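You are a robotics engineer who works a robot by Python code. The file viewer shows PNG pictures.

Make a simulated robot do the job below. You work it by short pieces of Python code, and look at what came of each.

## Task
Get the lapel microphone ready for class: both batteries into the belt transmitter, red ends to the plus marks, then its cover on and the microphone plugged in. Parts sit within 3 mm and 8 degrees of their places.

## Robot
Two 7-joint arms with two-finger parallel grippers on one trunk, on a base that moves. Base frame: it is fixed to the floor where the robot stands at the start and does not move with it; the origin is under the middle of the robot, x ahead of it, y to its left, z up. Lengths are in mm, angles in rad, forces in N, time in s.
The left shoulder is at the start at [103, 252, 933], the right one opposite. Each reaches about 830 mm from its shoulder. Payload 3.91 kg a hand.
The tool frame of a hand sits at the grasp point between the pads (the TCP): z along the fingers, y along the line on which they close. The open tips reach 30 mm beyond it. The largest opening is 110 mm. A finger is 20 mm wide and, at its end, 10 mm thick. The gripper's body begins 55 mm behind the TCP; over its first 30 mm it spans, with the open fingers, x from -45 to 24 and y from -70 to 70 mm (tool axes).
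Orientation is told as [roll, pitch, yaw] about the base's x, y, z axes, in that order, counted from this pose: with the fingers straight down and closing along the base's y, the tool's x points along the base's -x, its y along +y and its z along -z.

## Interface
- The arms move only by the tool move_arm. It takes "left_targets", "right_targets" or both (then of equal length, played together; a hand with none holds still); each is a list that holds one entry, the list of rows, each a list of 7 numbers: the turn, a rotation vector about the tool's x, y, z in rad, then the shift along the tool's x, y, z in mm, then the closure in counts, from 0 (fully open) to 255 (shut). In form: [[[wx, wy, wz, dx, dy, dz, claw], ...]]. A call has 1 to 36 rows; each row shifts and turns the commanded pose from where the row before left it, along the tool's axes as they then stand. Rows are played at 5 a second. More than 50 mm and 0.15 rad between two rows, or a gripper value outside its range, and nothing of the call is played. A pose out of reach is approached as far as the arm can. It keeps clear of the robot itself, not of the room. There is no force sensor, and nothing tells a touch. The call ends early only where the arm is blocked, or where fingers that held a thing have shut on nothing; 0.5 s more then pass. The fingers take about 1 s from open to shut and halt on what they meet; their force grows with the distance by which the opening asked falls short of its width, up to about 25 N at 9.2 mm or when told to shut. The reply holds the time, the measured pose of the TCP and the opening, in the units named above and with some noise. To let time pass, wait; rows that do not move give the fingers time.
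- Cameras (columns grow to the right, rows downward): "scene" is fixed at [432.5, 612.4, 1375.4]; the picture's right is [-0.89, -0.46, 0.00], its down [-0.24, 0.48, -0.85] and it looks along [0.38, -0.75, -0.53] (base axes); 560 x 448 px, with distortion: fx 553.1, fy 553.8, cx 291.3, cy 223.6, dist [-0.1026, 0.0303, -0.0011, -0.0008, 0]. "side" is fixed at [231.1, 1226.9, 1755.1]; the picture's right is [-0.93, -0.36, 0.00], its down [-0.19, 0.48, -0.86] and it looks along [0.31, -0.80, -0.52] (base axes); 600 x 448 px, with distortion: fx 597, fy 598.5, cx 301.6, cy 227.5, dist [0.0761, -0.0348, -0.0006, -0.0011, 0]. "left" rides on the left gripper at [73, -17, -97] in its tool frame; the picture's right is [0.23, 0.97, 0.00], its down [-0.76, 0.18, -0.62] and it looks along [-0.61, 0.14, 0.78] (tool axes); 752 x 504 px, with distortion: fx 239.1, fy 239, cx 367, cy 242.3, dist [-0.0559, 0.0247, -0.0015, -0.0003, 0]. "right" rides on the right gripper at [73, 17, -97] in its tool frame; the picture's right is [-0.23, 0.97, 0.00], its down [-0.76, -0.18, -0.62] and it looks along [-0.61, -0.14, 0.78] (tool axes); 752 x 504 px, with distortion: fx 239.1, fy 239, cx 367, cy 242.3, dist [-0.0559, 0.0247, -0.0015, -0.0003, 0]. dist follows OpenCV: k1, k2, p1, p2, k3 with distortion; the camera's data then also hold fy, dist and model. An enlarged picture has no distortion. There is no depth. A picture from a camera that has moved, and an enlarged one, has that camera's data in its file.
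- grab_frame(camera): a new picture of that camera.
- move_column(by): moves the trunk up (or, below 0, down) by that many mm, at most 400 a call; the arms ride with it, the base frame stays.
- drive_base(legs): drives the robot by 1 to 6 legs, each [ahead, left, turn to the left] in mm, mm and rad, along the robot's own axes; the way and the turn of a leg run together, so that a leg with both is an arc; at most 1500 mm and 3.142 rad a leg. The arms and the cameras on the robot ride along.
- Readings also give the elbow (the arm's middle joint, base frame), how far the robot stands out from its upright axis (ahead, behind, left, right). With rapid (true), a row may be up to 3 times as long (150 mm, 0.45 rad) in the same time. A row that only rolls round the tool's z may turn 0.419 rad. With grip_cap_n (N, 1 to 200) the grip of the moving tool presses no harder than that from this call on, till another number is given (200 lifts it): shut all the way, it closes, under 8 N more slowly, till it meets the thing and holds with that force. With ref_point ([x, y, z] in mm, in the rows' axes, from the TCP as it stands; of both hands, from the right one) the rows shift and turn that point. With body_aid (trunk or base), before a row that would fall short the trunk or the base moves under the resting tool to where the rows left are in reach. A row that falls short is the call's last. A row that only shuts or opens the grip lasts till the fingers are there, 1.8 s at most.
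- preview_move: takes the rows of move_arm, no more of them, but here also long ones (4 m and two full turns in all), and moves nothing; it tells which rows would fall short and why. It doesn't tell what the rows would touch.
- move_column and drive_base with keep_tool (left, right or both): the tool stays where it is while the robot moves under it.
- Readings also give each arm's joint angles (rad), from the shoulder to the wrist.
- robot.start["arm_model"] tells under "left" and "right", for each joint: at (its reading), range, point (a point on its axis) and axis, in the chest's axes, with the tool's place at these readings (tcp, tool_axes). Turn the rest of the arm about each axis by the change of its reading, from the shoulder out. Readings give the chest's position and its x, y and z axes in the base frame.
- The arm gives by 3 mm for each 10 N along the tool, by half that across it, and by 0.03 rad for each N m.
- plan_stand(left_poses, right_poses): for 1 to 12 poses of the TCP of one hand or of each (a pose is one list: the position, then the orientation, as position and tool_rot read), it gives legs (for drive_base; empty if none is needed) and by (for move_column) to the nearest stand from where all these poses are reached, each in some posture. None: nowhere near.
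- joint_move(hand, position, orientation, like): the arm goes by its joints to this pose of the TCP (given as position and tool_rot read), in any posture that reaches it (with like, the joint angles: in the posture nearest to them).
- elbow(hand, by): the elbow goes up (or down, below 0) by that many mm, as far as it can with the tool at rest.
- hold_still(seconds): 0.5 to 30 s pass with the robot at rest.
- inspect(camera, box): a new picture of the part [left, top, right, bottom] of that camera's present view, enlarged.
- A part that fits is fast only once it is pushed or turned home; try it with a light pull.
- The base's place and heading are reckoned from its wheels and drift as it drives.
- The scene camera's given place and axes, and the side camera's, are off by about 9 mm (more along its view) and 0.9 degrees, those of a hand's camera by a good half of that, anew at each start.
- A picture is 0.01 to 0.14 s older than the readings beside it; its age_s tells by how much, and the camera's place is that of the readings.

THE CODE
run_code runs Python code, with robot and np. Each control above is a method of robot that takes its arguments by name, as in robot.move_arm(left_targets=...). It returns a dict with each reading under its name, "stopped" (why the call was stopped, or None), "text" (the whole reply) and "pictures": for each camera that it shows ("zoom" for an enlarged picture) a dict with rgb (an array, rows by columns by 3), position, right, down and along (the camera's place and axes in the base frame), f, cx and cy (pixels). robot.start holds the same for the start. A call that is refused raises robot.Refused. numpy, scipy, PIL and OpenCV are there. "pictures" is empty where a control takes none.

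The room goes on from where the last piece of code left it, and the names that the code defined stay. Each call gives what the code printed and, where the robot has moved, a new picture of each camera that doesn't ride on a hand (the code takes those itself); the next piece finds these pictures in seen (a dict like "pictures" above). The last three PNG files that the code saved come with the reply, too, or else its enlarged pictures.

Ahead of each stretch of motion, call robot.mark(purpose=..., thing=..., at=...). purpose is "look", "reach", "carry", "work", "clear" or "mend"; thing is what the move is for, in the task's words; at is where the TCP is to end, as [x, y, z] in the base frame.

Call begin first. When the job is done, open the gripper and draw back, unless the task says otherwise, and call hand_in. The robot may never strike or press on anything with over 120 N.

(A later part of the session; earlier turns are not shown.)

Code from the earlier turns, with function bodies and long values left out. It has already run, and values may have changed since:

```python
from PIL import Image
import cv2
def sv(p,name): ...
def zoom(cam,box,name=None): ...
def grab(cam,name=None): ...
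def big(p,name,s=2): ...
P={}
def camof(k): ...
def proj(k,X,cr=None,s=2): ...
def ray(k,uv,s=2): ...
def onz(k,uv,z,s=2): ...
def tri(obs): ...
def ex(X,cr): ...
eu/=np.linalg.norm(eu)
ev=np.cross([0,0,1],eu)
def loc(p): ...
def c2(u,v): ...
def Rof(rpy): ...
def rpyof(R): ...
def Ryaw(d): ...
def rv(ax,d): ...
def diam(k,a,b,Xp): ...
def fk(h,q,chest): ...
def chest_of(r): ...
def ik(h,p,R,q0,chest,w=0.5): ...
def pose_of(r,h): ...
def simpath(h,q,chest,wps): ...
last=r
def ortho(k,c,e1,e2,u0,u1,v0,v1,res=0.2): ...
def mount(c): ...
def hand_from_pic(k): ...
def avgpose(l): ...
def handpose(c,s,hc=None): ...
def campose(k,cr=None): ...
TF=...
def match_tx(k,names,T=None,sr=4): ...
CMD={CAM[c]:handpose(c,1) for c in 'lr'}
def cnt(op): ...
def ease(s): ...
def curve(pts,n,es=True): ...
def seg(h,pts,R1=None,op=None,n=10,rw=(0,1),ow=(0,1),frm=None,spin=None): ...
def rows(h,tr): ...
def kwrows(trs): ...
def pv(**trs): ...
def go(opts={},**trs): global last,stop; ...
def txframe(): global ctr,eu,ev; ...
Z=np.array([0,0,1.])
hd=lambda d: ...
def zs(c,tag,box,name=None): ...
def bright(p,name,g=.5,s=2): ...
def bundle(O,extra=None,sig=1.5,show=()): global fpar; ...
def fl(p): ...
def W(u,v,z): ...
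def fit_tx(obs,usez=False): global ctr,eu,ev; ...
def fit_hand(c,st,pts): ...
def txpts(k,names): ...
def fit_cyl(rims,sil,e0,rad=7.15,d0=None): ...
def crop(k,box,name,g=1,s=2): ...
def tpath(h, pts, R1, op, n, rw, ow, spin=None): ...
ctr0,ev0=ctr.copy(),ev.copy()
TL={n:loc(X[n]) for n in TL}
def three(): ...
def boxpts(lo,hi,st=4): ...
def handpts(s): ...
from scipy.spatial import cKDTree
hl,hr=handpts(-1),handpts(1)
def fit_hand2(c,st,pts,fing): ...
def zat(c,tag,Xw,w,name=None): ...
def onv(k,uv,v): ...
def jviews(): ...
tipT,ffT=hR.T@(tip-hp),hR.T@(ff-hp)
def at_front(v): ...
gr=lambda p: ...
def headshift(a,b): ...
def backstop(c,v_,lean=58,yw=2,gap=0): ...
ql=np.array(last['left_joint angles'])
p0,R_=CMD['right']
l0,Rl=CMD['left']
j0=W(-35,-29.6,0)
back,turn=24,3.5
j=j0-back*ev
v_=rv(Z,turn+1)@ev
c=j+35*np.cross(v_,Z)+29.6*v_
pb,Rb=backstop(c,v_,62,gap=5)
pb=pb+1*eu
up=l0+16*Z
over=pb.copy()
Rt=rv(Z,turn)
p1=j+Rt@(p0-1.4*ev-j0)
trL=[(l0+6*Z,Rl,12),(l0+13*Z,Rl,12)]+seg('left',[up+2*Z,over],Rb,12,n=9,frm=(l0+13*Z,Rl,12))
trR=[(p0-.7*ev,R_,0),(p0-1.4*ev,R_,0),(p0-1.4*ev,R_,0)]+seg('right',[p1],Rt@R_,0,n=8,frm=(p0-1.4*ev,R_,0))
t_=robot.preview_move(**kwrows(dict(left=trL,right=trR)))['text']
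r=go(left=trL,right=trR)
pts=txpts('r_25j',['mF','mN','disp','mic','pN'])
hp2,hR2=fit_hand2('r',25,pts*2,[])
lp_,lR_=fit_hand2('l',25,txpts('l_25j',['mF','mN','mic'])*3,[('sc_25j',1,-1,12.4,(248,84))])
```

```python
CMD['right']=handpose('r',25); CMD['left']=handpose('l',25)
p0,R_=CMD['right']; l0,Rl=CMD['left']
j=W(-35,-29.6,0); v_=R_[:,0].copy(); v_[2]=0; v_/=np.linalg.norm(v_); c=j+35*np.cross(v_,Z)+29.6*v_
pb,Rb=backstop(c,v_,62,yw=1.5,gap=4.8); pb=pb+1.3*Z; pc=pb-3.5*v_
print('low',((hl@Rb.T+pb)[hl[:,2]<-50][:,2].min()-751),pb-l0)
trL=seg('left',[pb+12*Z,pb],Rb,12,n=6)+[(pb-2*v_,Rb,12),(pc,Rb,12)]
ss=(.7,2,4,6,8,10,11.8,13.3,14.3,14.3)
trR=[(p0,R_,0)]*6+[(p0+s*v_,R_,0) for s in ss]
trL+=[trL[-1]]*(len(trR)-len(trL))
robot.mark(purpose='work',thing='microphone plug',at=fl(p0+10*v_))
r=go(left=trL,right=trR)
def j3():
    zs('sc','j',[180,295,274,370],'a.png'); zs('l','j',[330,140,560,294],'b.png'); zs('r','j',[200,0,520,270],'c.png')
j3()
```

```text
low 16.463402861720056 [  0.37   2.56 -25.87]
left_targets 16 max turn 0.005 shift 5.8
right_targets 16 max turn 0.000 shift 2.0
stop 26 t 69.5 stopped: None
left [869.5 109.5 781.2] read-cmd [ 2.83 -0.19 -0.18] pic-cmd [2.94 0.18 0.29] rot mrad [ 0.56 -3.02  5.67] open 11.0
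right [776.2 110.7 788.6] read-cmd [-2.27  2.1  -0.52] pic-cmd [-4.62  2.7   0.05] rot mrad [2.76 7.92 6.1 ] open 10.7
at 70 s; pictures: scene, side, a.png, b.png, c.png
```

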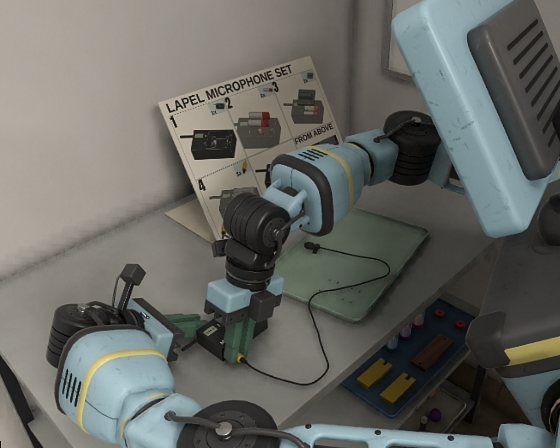

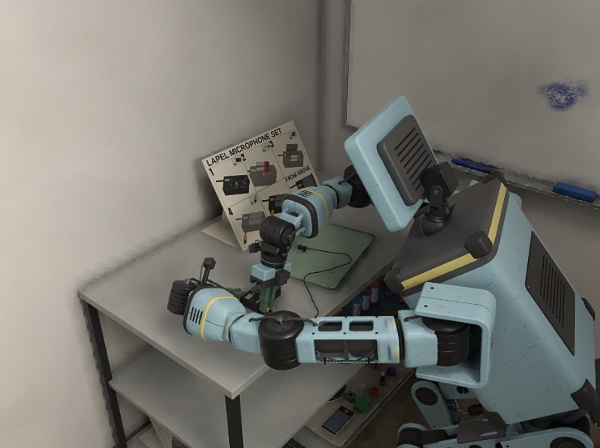

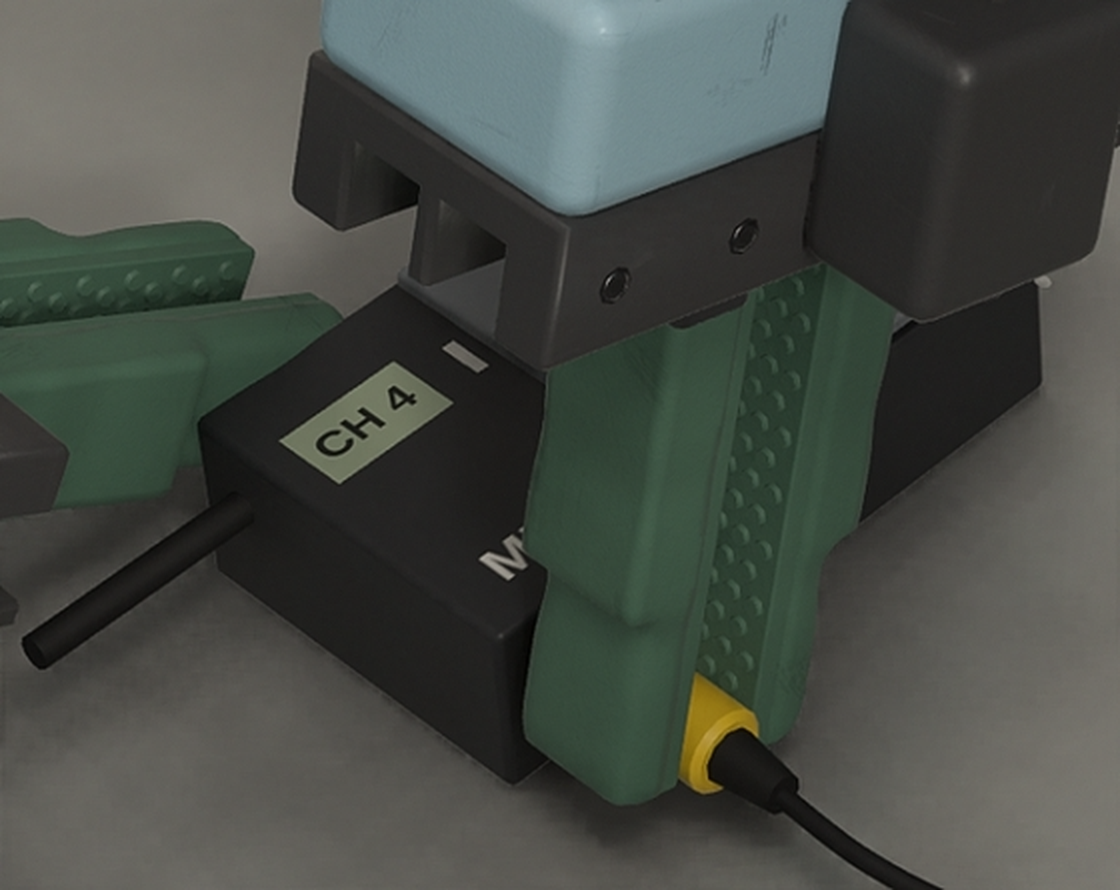

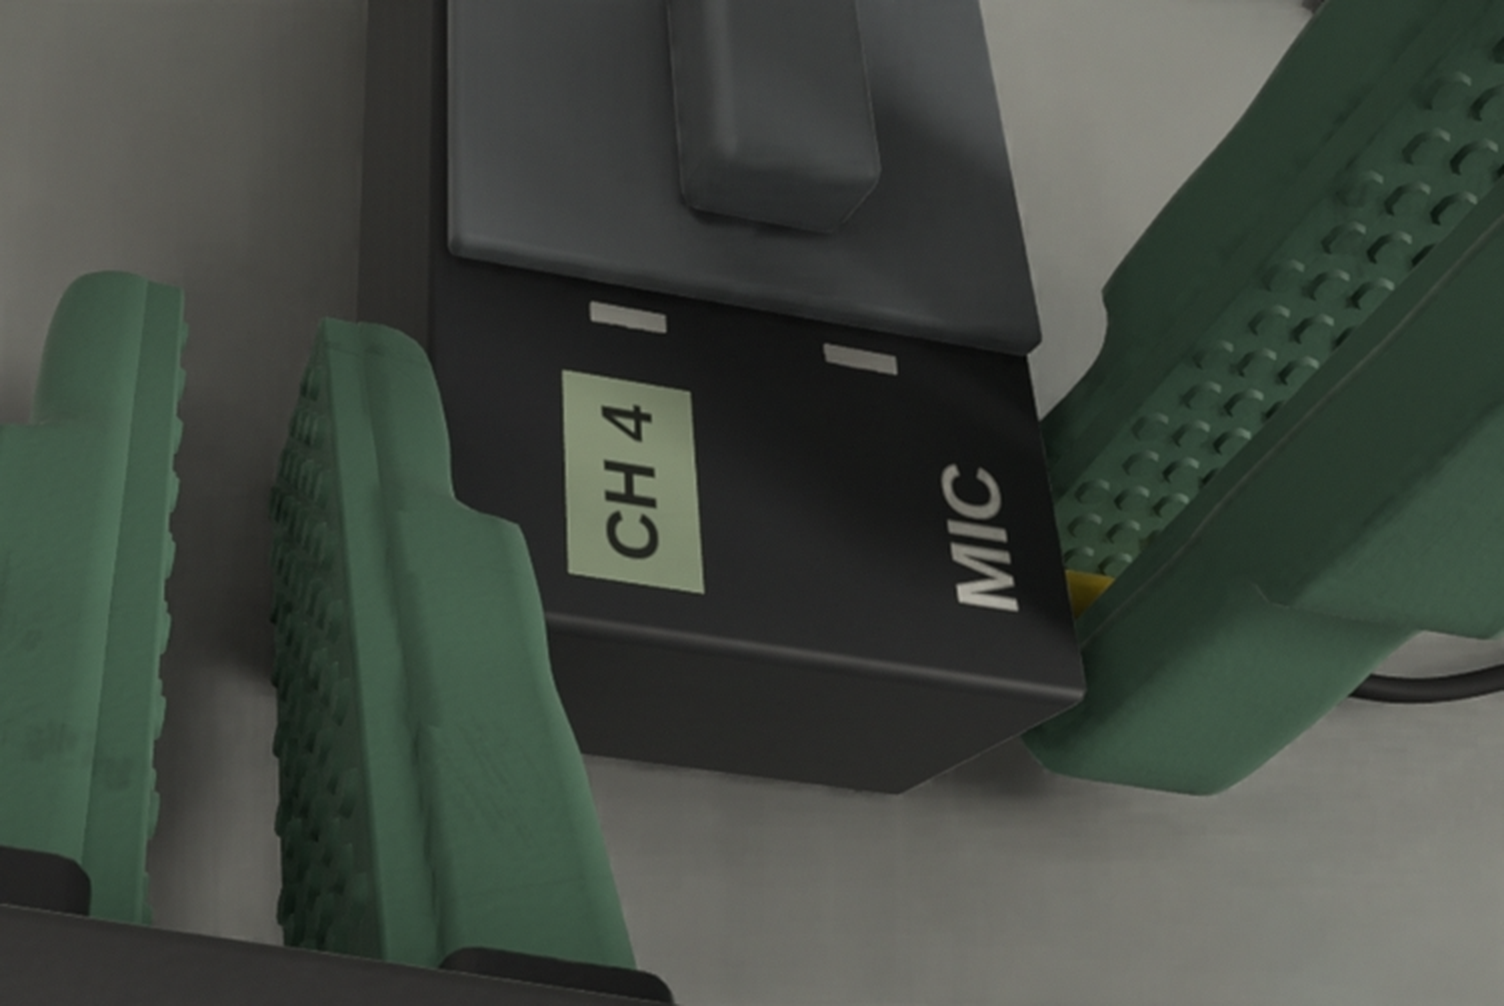

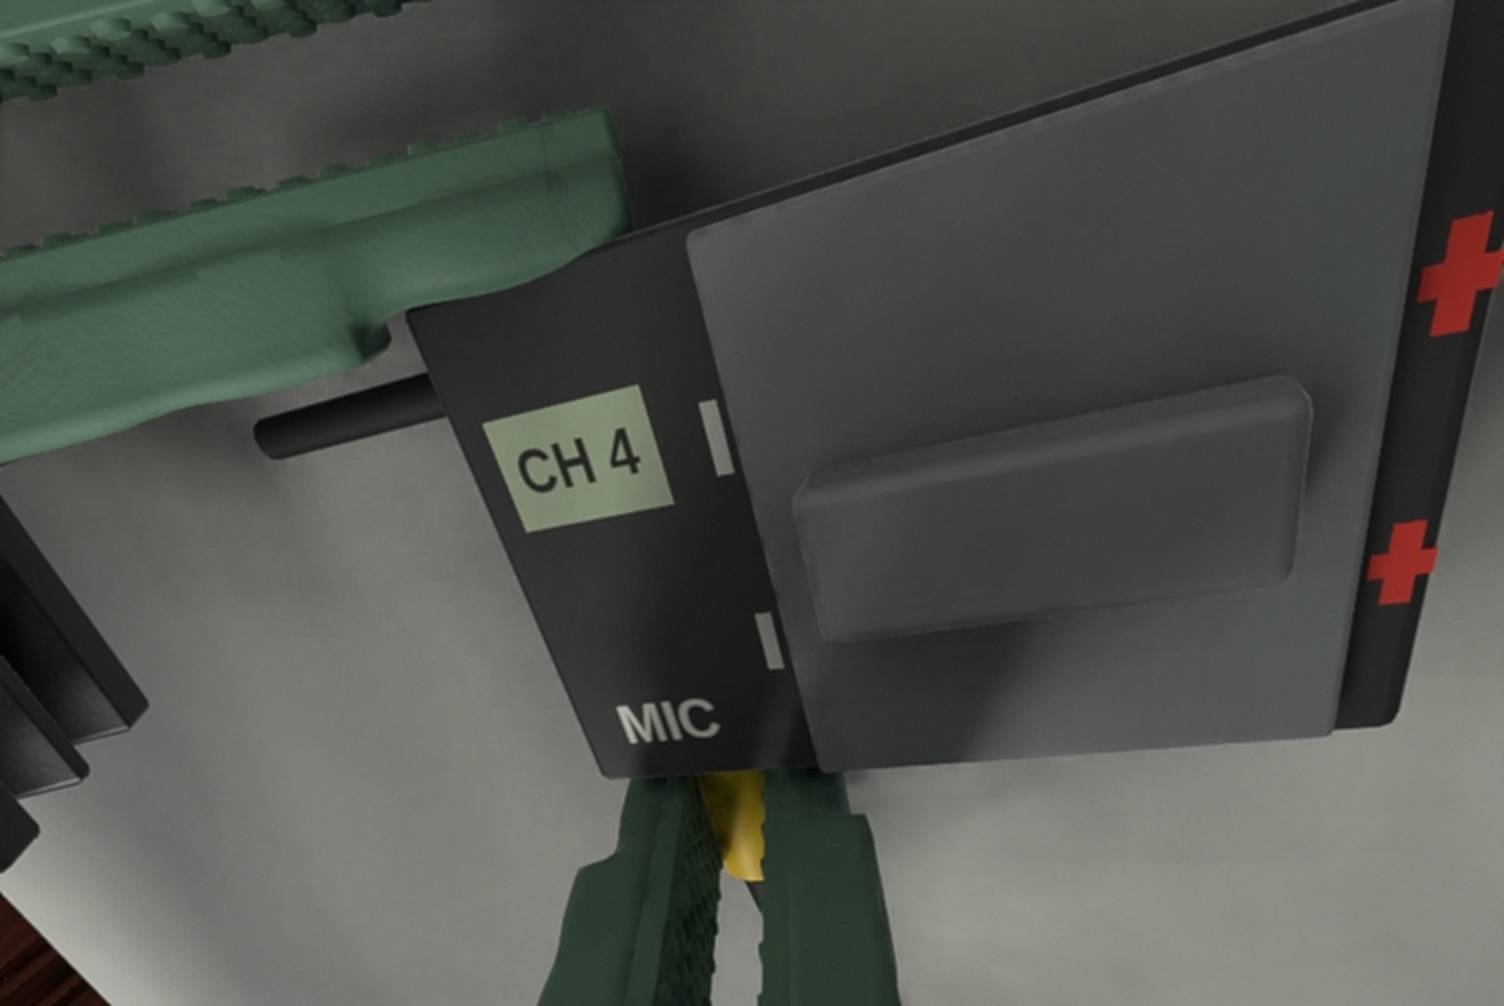

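```python
fit_tx({'sc_26j':dict(d1=(279,441),d2=(395,361),d3=(454,402),d4=(339,483),mF=(466,356),B=(501,636),B0=(514,786),A0=(1042,387))})
m26=match_tx('r_26j',['mF','mN','disp','mic','pN'])
hp2,hR2=fit_hand2('r',26,[('r_26j',W(*TL[n]),uv) for n,uv in m26.items()]*2,[])
print('tip',loc(hp2+hR2@tipT),'front',loc(hp2+hR2@ffT),'heading',hd(hR2[:,0]),hd(ev),'lag',(hp2-CMD['right'][0])@ev)
```

```text
tx [809.7   71.95 778.16] [6.42 3.45 0.  ] turn 2.6702647021607735 rms 0.6706774012183448
hand r [774.43 110.96 788.81] loc [-28.51 -44.18  10.65] [-16.09  -0.22 163.88] -cmd [-4.04  2.36 -0.31] cost 1.1386317073368835
tip [-35.34 -16.91 -14.44] front [-35.29 -30.11 -14.1 ] heading -16.122997090815545 -15.044915458250626 lag -4.512051104859172
at 70 s; pictures: none, as the robot has not moved
```

```python
p0,R_=CMD['right']
robot.mark(purpose='work',thing='microphone plug',at=fl(p0-11.5*v_))
r=go(right=seg('right',[p0-11.5*v_],None,0,n=5))
j3()
fit_tx({'sc_27j':match_tx('sc_27j',['mF','disp'],sr=9)})
m27=match_tx('r_27j',['mF','mN','disp','mic','pN'],sr=6); print({n:np.round(np.array(m27[n])-m26[n],1) for n in m27 if n in m26})
hp2,hR2=fit_hand2('r',27,[('r_27j',W(*TL[n]),uv) for n,uv in m27.items()]*2,[])
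print('tip',loc(hp2+hR2@tipT),'front',loc(hp2+hR2@ffT),'heading',hd(hR2[:,0]),hd(ev))
```

```text
right_targets 5 max turn 0.000 shift 3.1
stop 27 t 70.9 stopped: None
left [867.3 109.1 780.9] read-cmd [ 0.63 -0.59 -0.48] pic-cmd [0.3  0.95 1.8 ] rot mrad [ 3.38  2.7  -3.77] open 12.0
right [767.2 113.7 789.8] read-cmd [-0.24  1.86  0.68] pic-cmd [-0.07  0.31  1.39] rot mrad [-0.37 -0.33  0.4 ] open 10.7
tx [802.39  73.14 778.16] [-0.89  4.64  0.  ] turn 2.2221980211911987 rms 0.350543100752637
{'mF': array([ 4.3, -2.6]), 'mN': array([ 2.4, -1.6]), 'disp': array([ 3.9, -2.1]), 'mic': array([ 1. , -0.4]), 'pN': array([-1. , -4.3])}
hand r [767.35 112.52 789.18] loc [-28.59 -44.29  11.02] [-16.02   0.29 163.49] -cmd [-0.09  0.68  0.06] cost 3.3331062481868643
tip [-35.41 -16.8  -13.83] front [-35.35 -30.01 -13.61] heading -16.51488576287703 -15.492982139220201
at 71 s; pictures: scene, side, a.png, b.png, c.png
```

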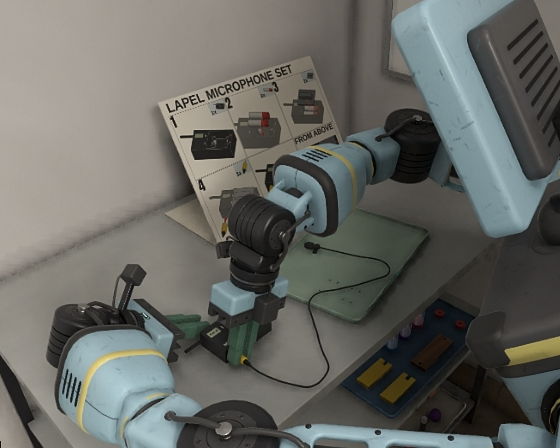

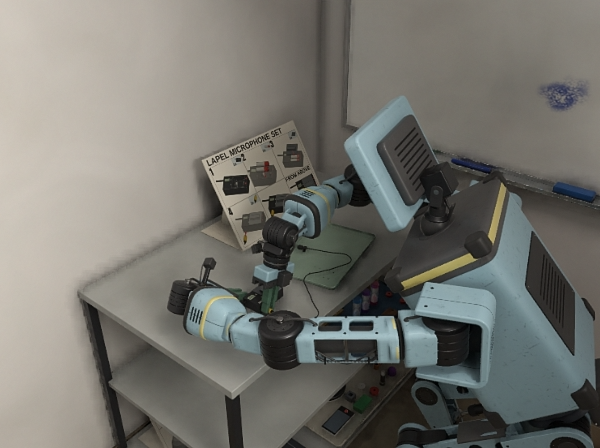

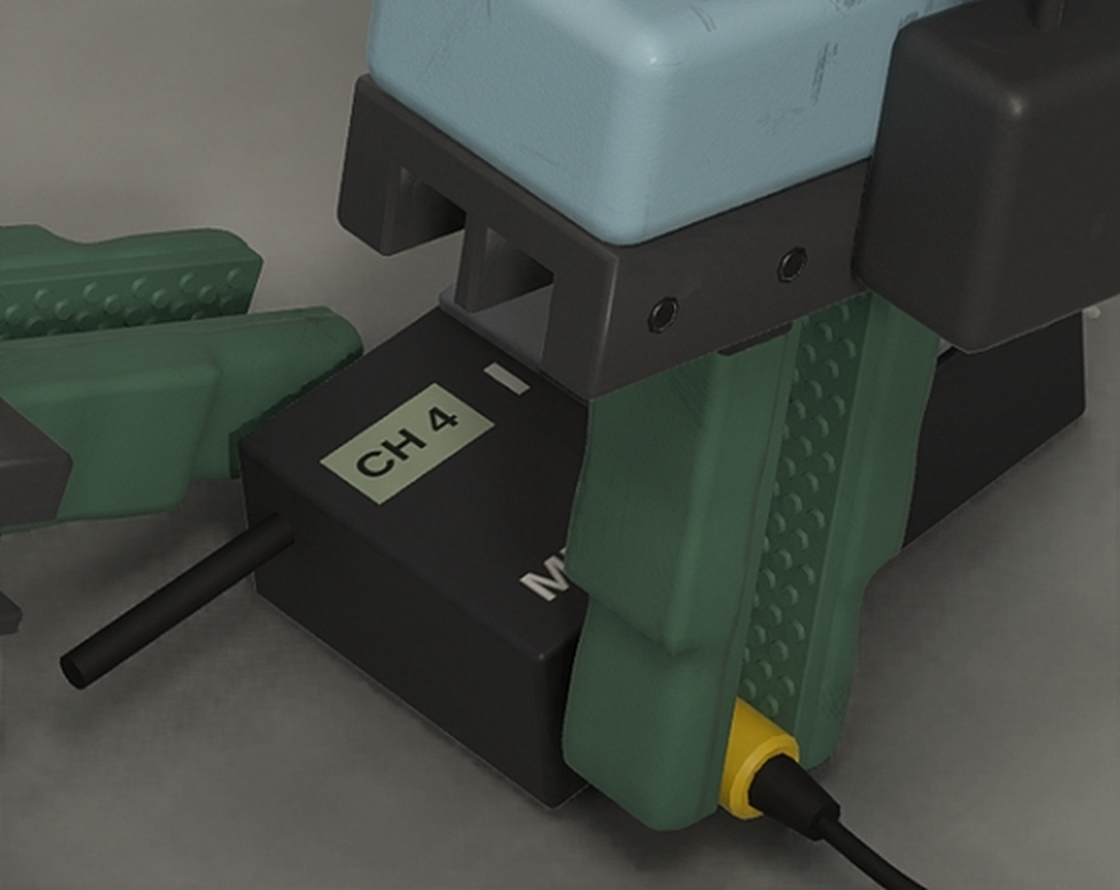

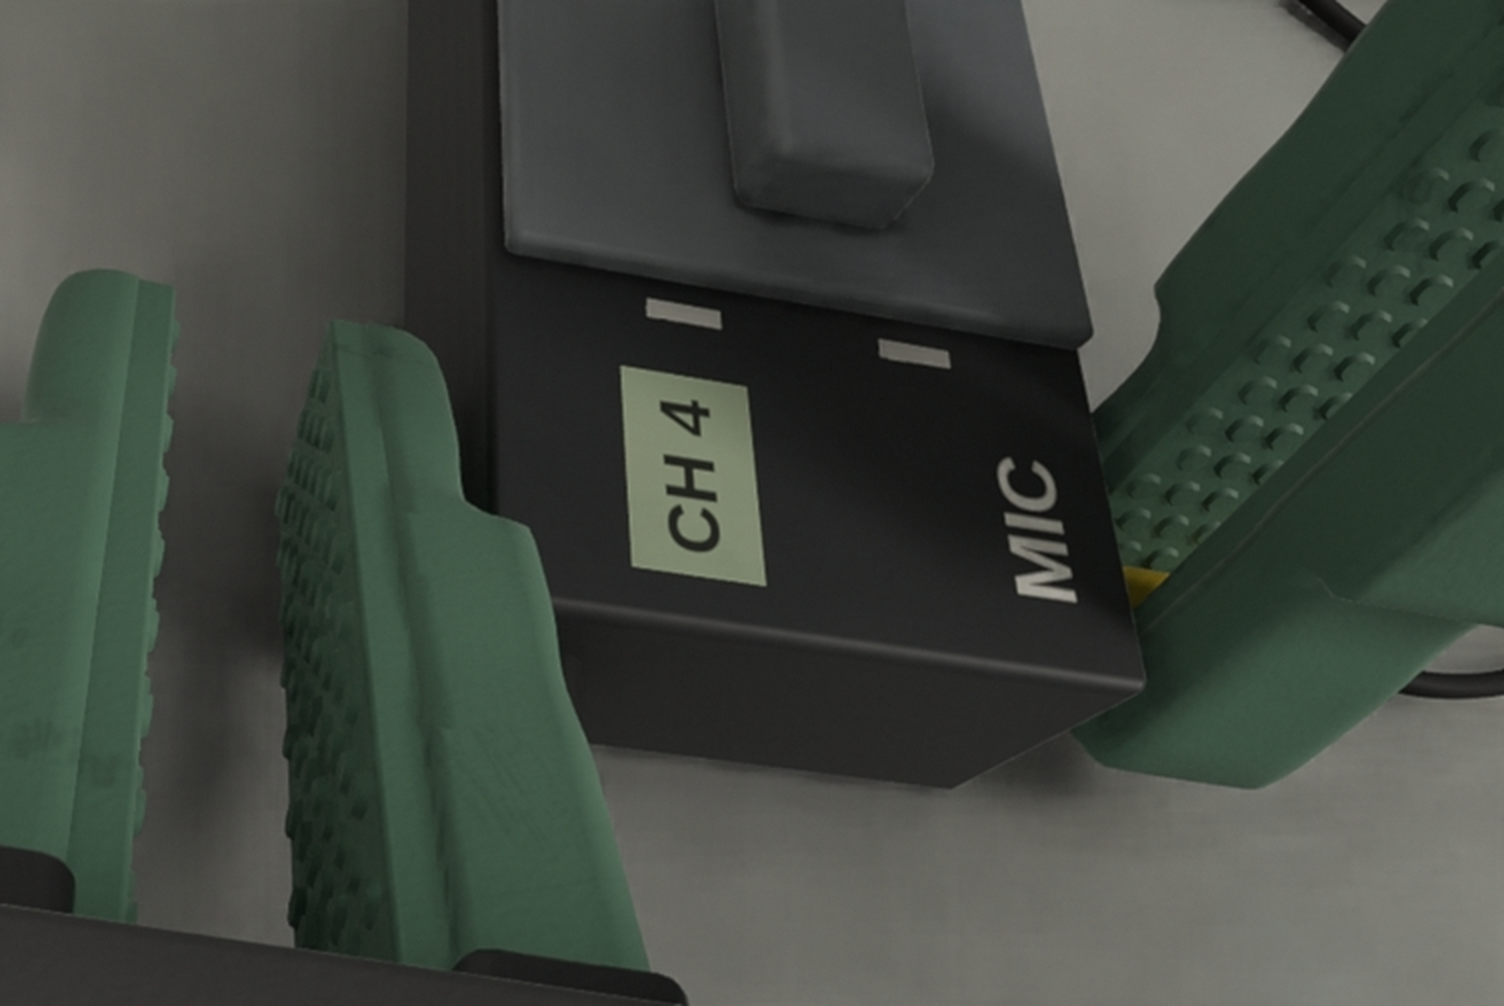

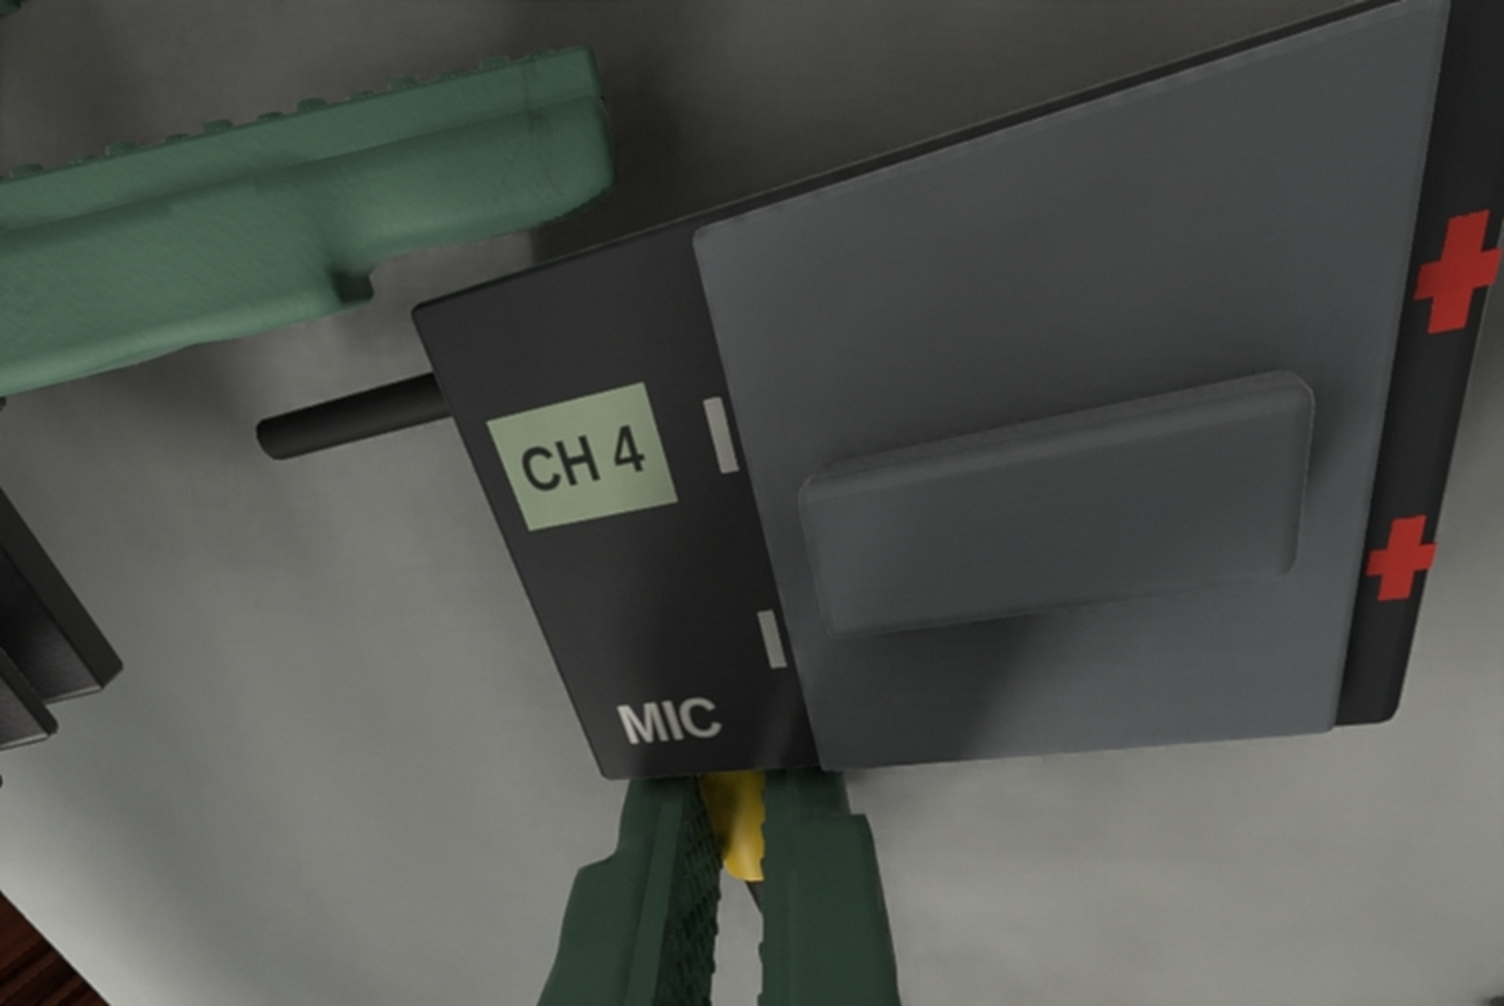

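```python
p0,R_=CMD['right']; l0,Rl=CMD['left']
endR=W(50,-80,135); endL=l0-95*eu+75*Z-15*ev
robot.mark(purpose='clear',thing='microphone plug',at=fl(endR))
trR=[(p0,R_,19)]+seg('right',[p0-65*R_[:,2],endR],Ryaw(163.5),70,n=11,rw=(.3,1),ow=(.3,.9),frm=(p0,R_,19))
trL=[(l0,Rl,12)]+seg('left',[l0-45*eu+40*Z+4*ev,endL],Rl,70,n=11,ow=(.5,1))
print([cKDTree(hl@a.T+p_l).query(hr@b.T+p_r)[0].min().round() for (p_l,a,_),(p_r,b,_) in zip(trL,trR)][:5])
r=go(left=trL,right=trR)
zs('sc','j',[183,295,277,370],'a.png'); zs('sc','w',[170,185,440,401],'b.png'); zs('sd','j',[215,262,315,337],'c.png')
fit_tx({'sc_28j':match_tx('sc_28j',list(TF))})
```

```text
[np.float64(35.0), np.float64(40.0), np.float64(50.0), np.float64(63.0), np.float64(75.0)]
left_targets 12 max turn 0.000 shift 15.3
right_targets 12 max turn 0.045 shift 19.1
stop 28 t 74.1 stopped: None
left [879.1 205.5 857.4] read-cmd [1.51 0.26 1.02] pic-cmd [-0.27  1.34  1.59] rot mrad [ 1.76  0.27 -0.93] open 69.6
right [711.7  46.6 912.3] read-cmd [-0.24  0.27 -0.86] pic-cmd [-0.83 -0.43  1.66] rot mrad [-1.49 -3.5   2.12] open 69.5
tx [801.92  74.08 778.16] [-1.36  5.58  0.  ] turn 2.376571670828307 rms 0.1755217175191206
at 74 s; pictures: scene, side, a.png, b.png, c.png
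```

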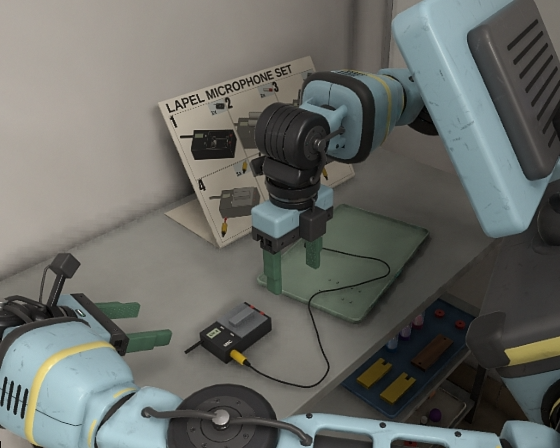

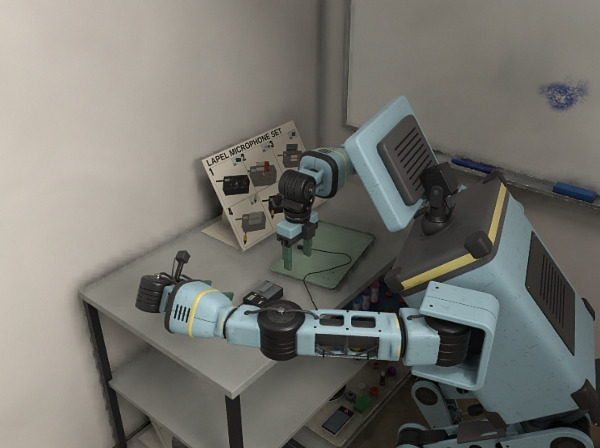

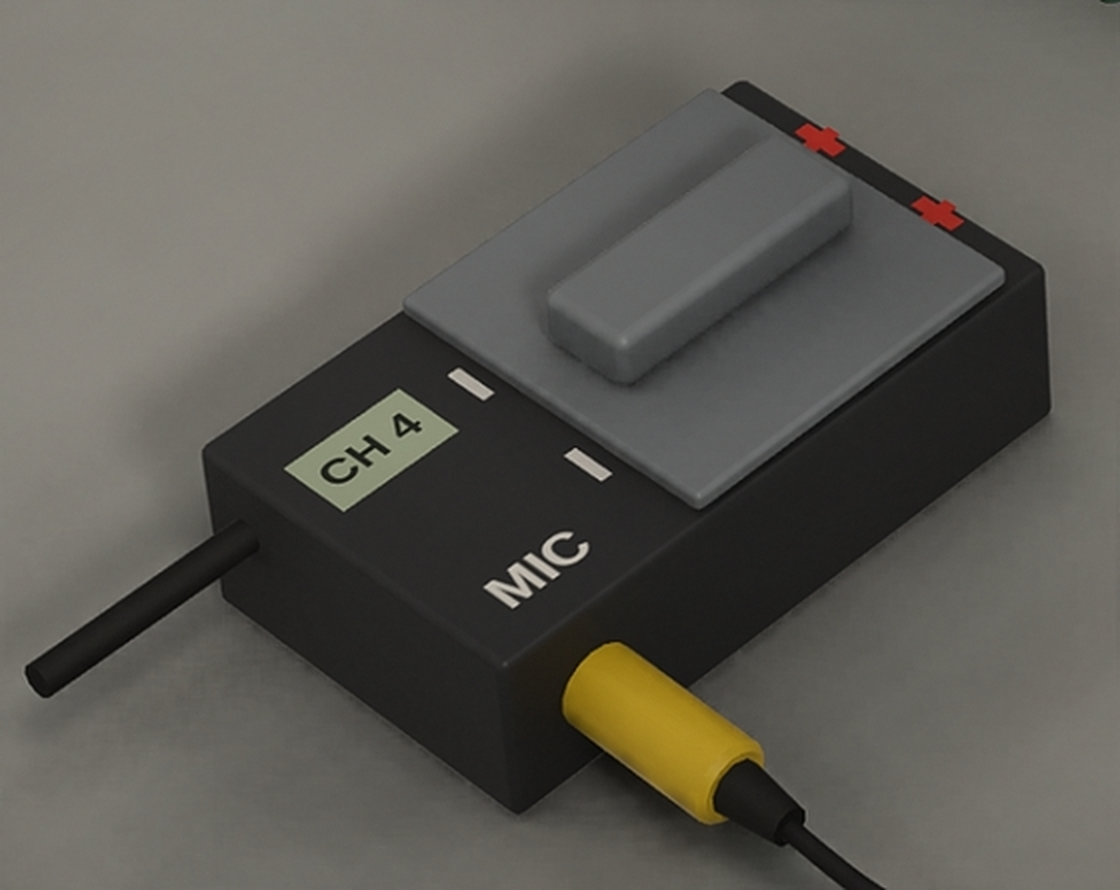

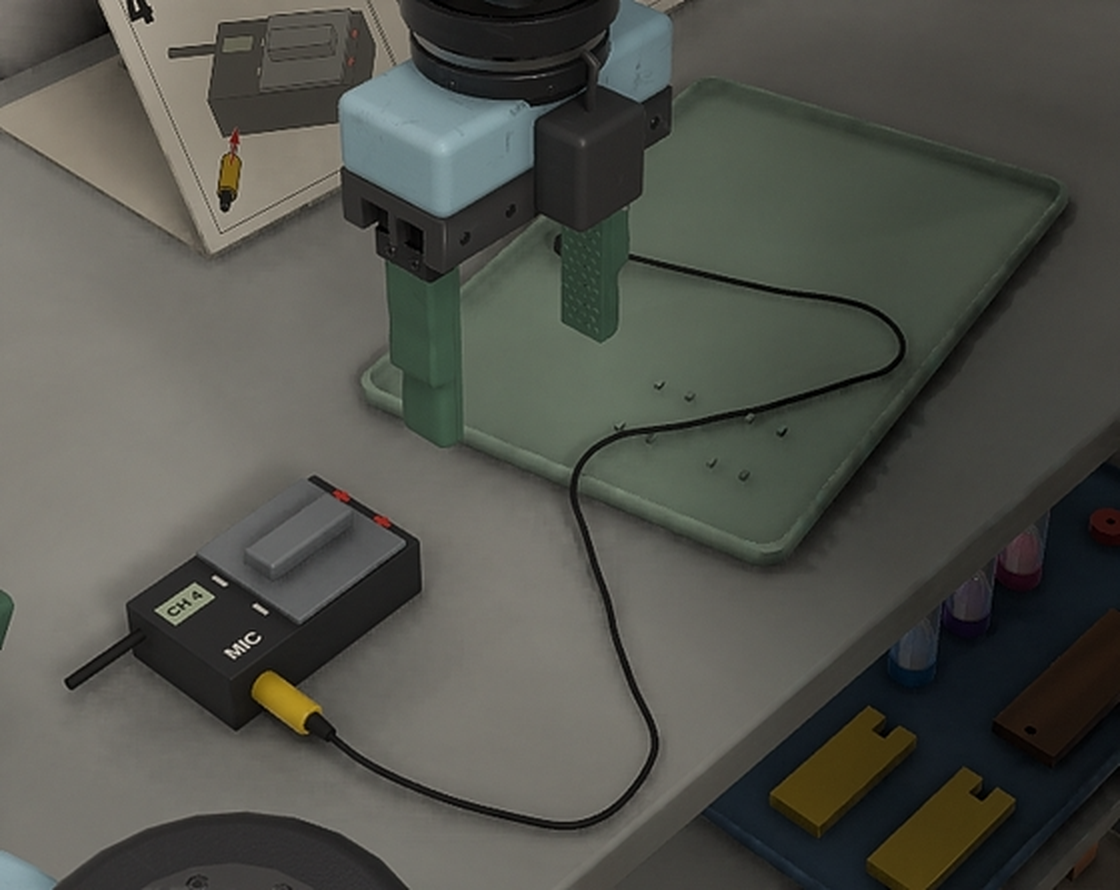

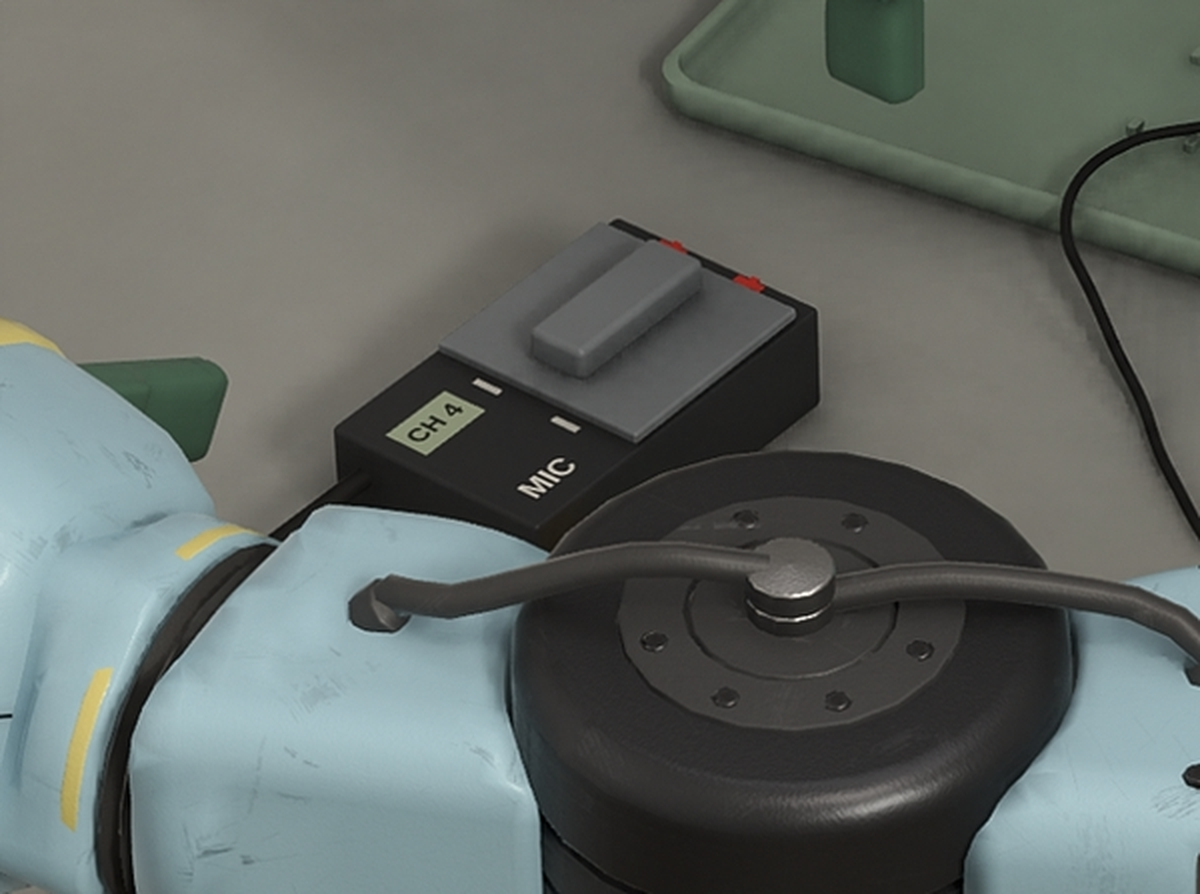

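```python
zat('r','j',W(-15,-25,-5),200); zat('l','j',W(-25,-30,-5),150)
fit_hand2('r',28,txpts('r_28j',['mF','mN','disp','mic'])*3,[]); fit_hand2('l',28,txpts('l_28j',['mF','mN','disp','mic'])*3,[])
def ov(k,name):
    im=np.array(Image.fromarray(P[k]['rgb']).resize((P[k]['rgb'].shape[1]*4,P[k]['rgb'].shape[0]*4),Image.LANCZOS))
    th=np.linspace(0,2*np.pi,40)
    for v in(-30,-55.6): cv2.polylines(im,[proj(k,[W(-35+6*np.cos(a),v,-13.9+6*np.sin(a)) for a in th],s=4).astype(np.int32)],True,(0,255,255),1)
    c=proj(k,W(-35,-42,-14),s=4).astype(int); Image.fromarray(im[max(c[1]-350,0):c[1]+350,max(c[0]-400,0):c[0]+400]).save(name)
ov('sc_28j','a.png'); ov('r_28j','b.png'); ov('l_28j','c.png')
```

```text
hand r [711.19  46.91 913.77] loc [ 50.21 -80.31 135.61] [ -0.     0.2  163.63] -cmd [-0.75  0.58  0.61] cost 0.44408518789900375
hand l [877.5  205.92 857.88] loc [-147.13   38.01   79.72] [ 0.12 61.92 72.13] -cmd [-0.09  0.68  1.51] cost 0.4753310603189069
at 74 s; pictures: a.png, b.png, c.png
```

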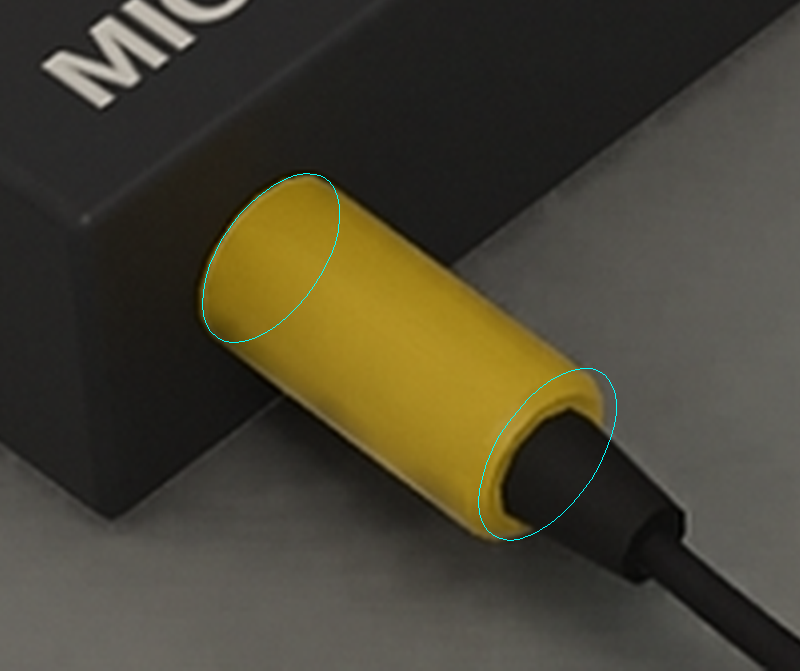

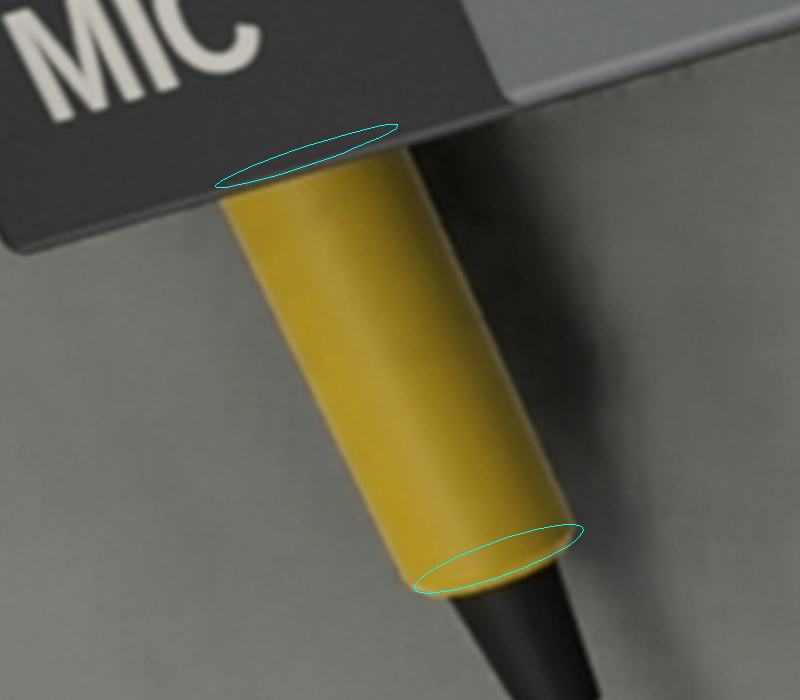

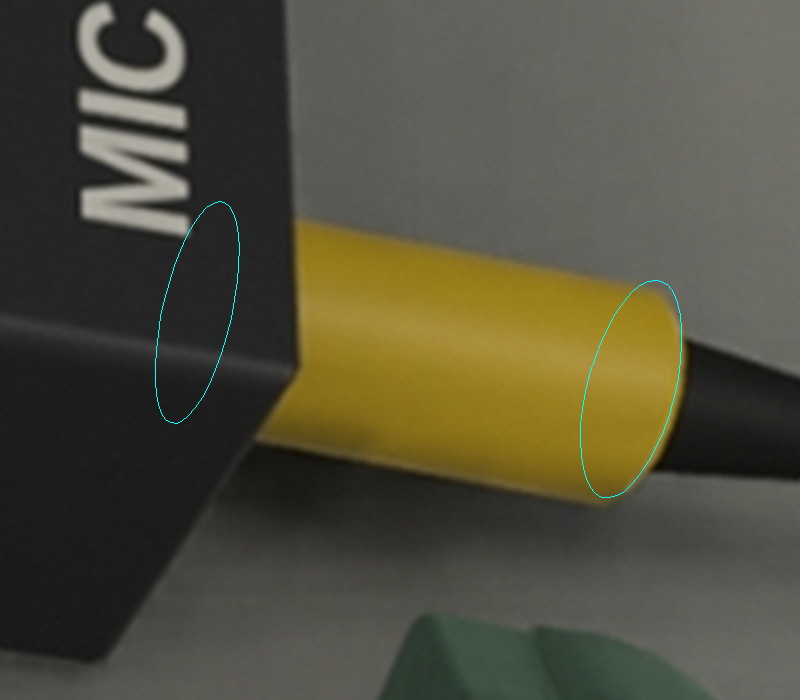

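Request:
hand_in()

```text
Handed in.
```

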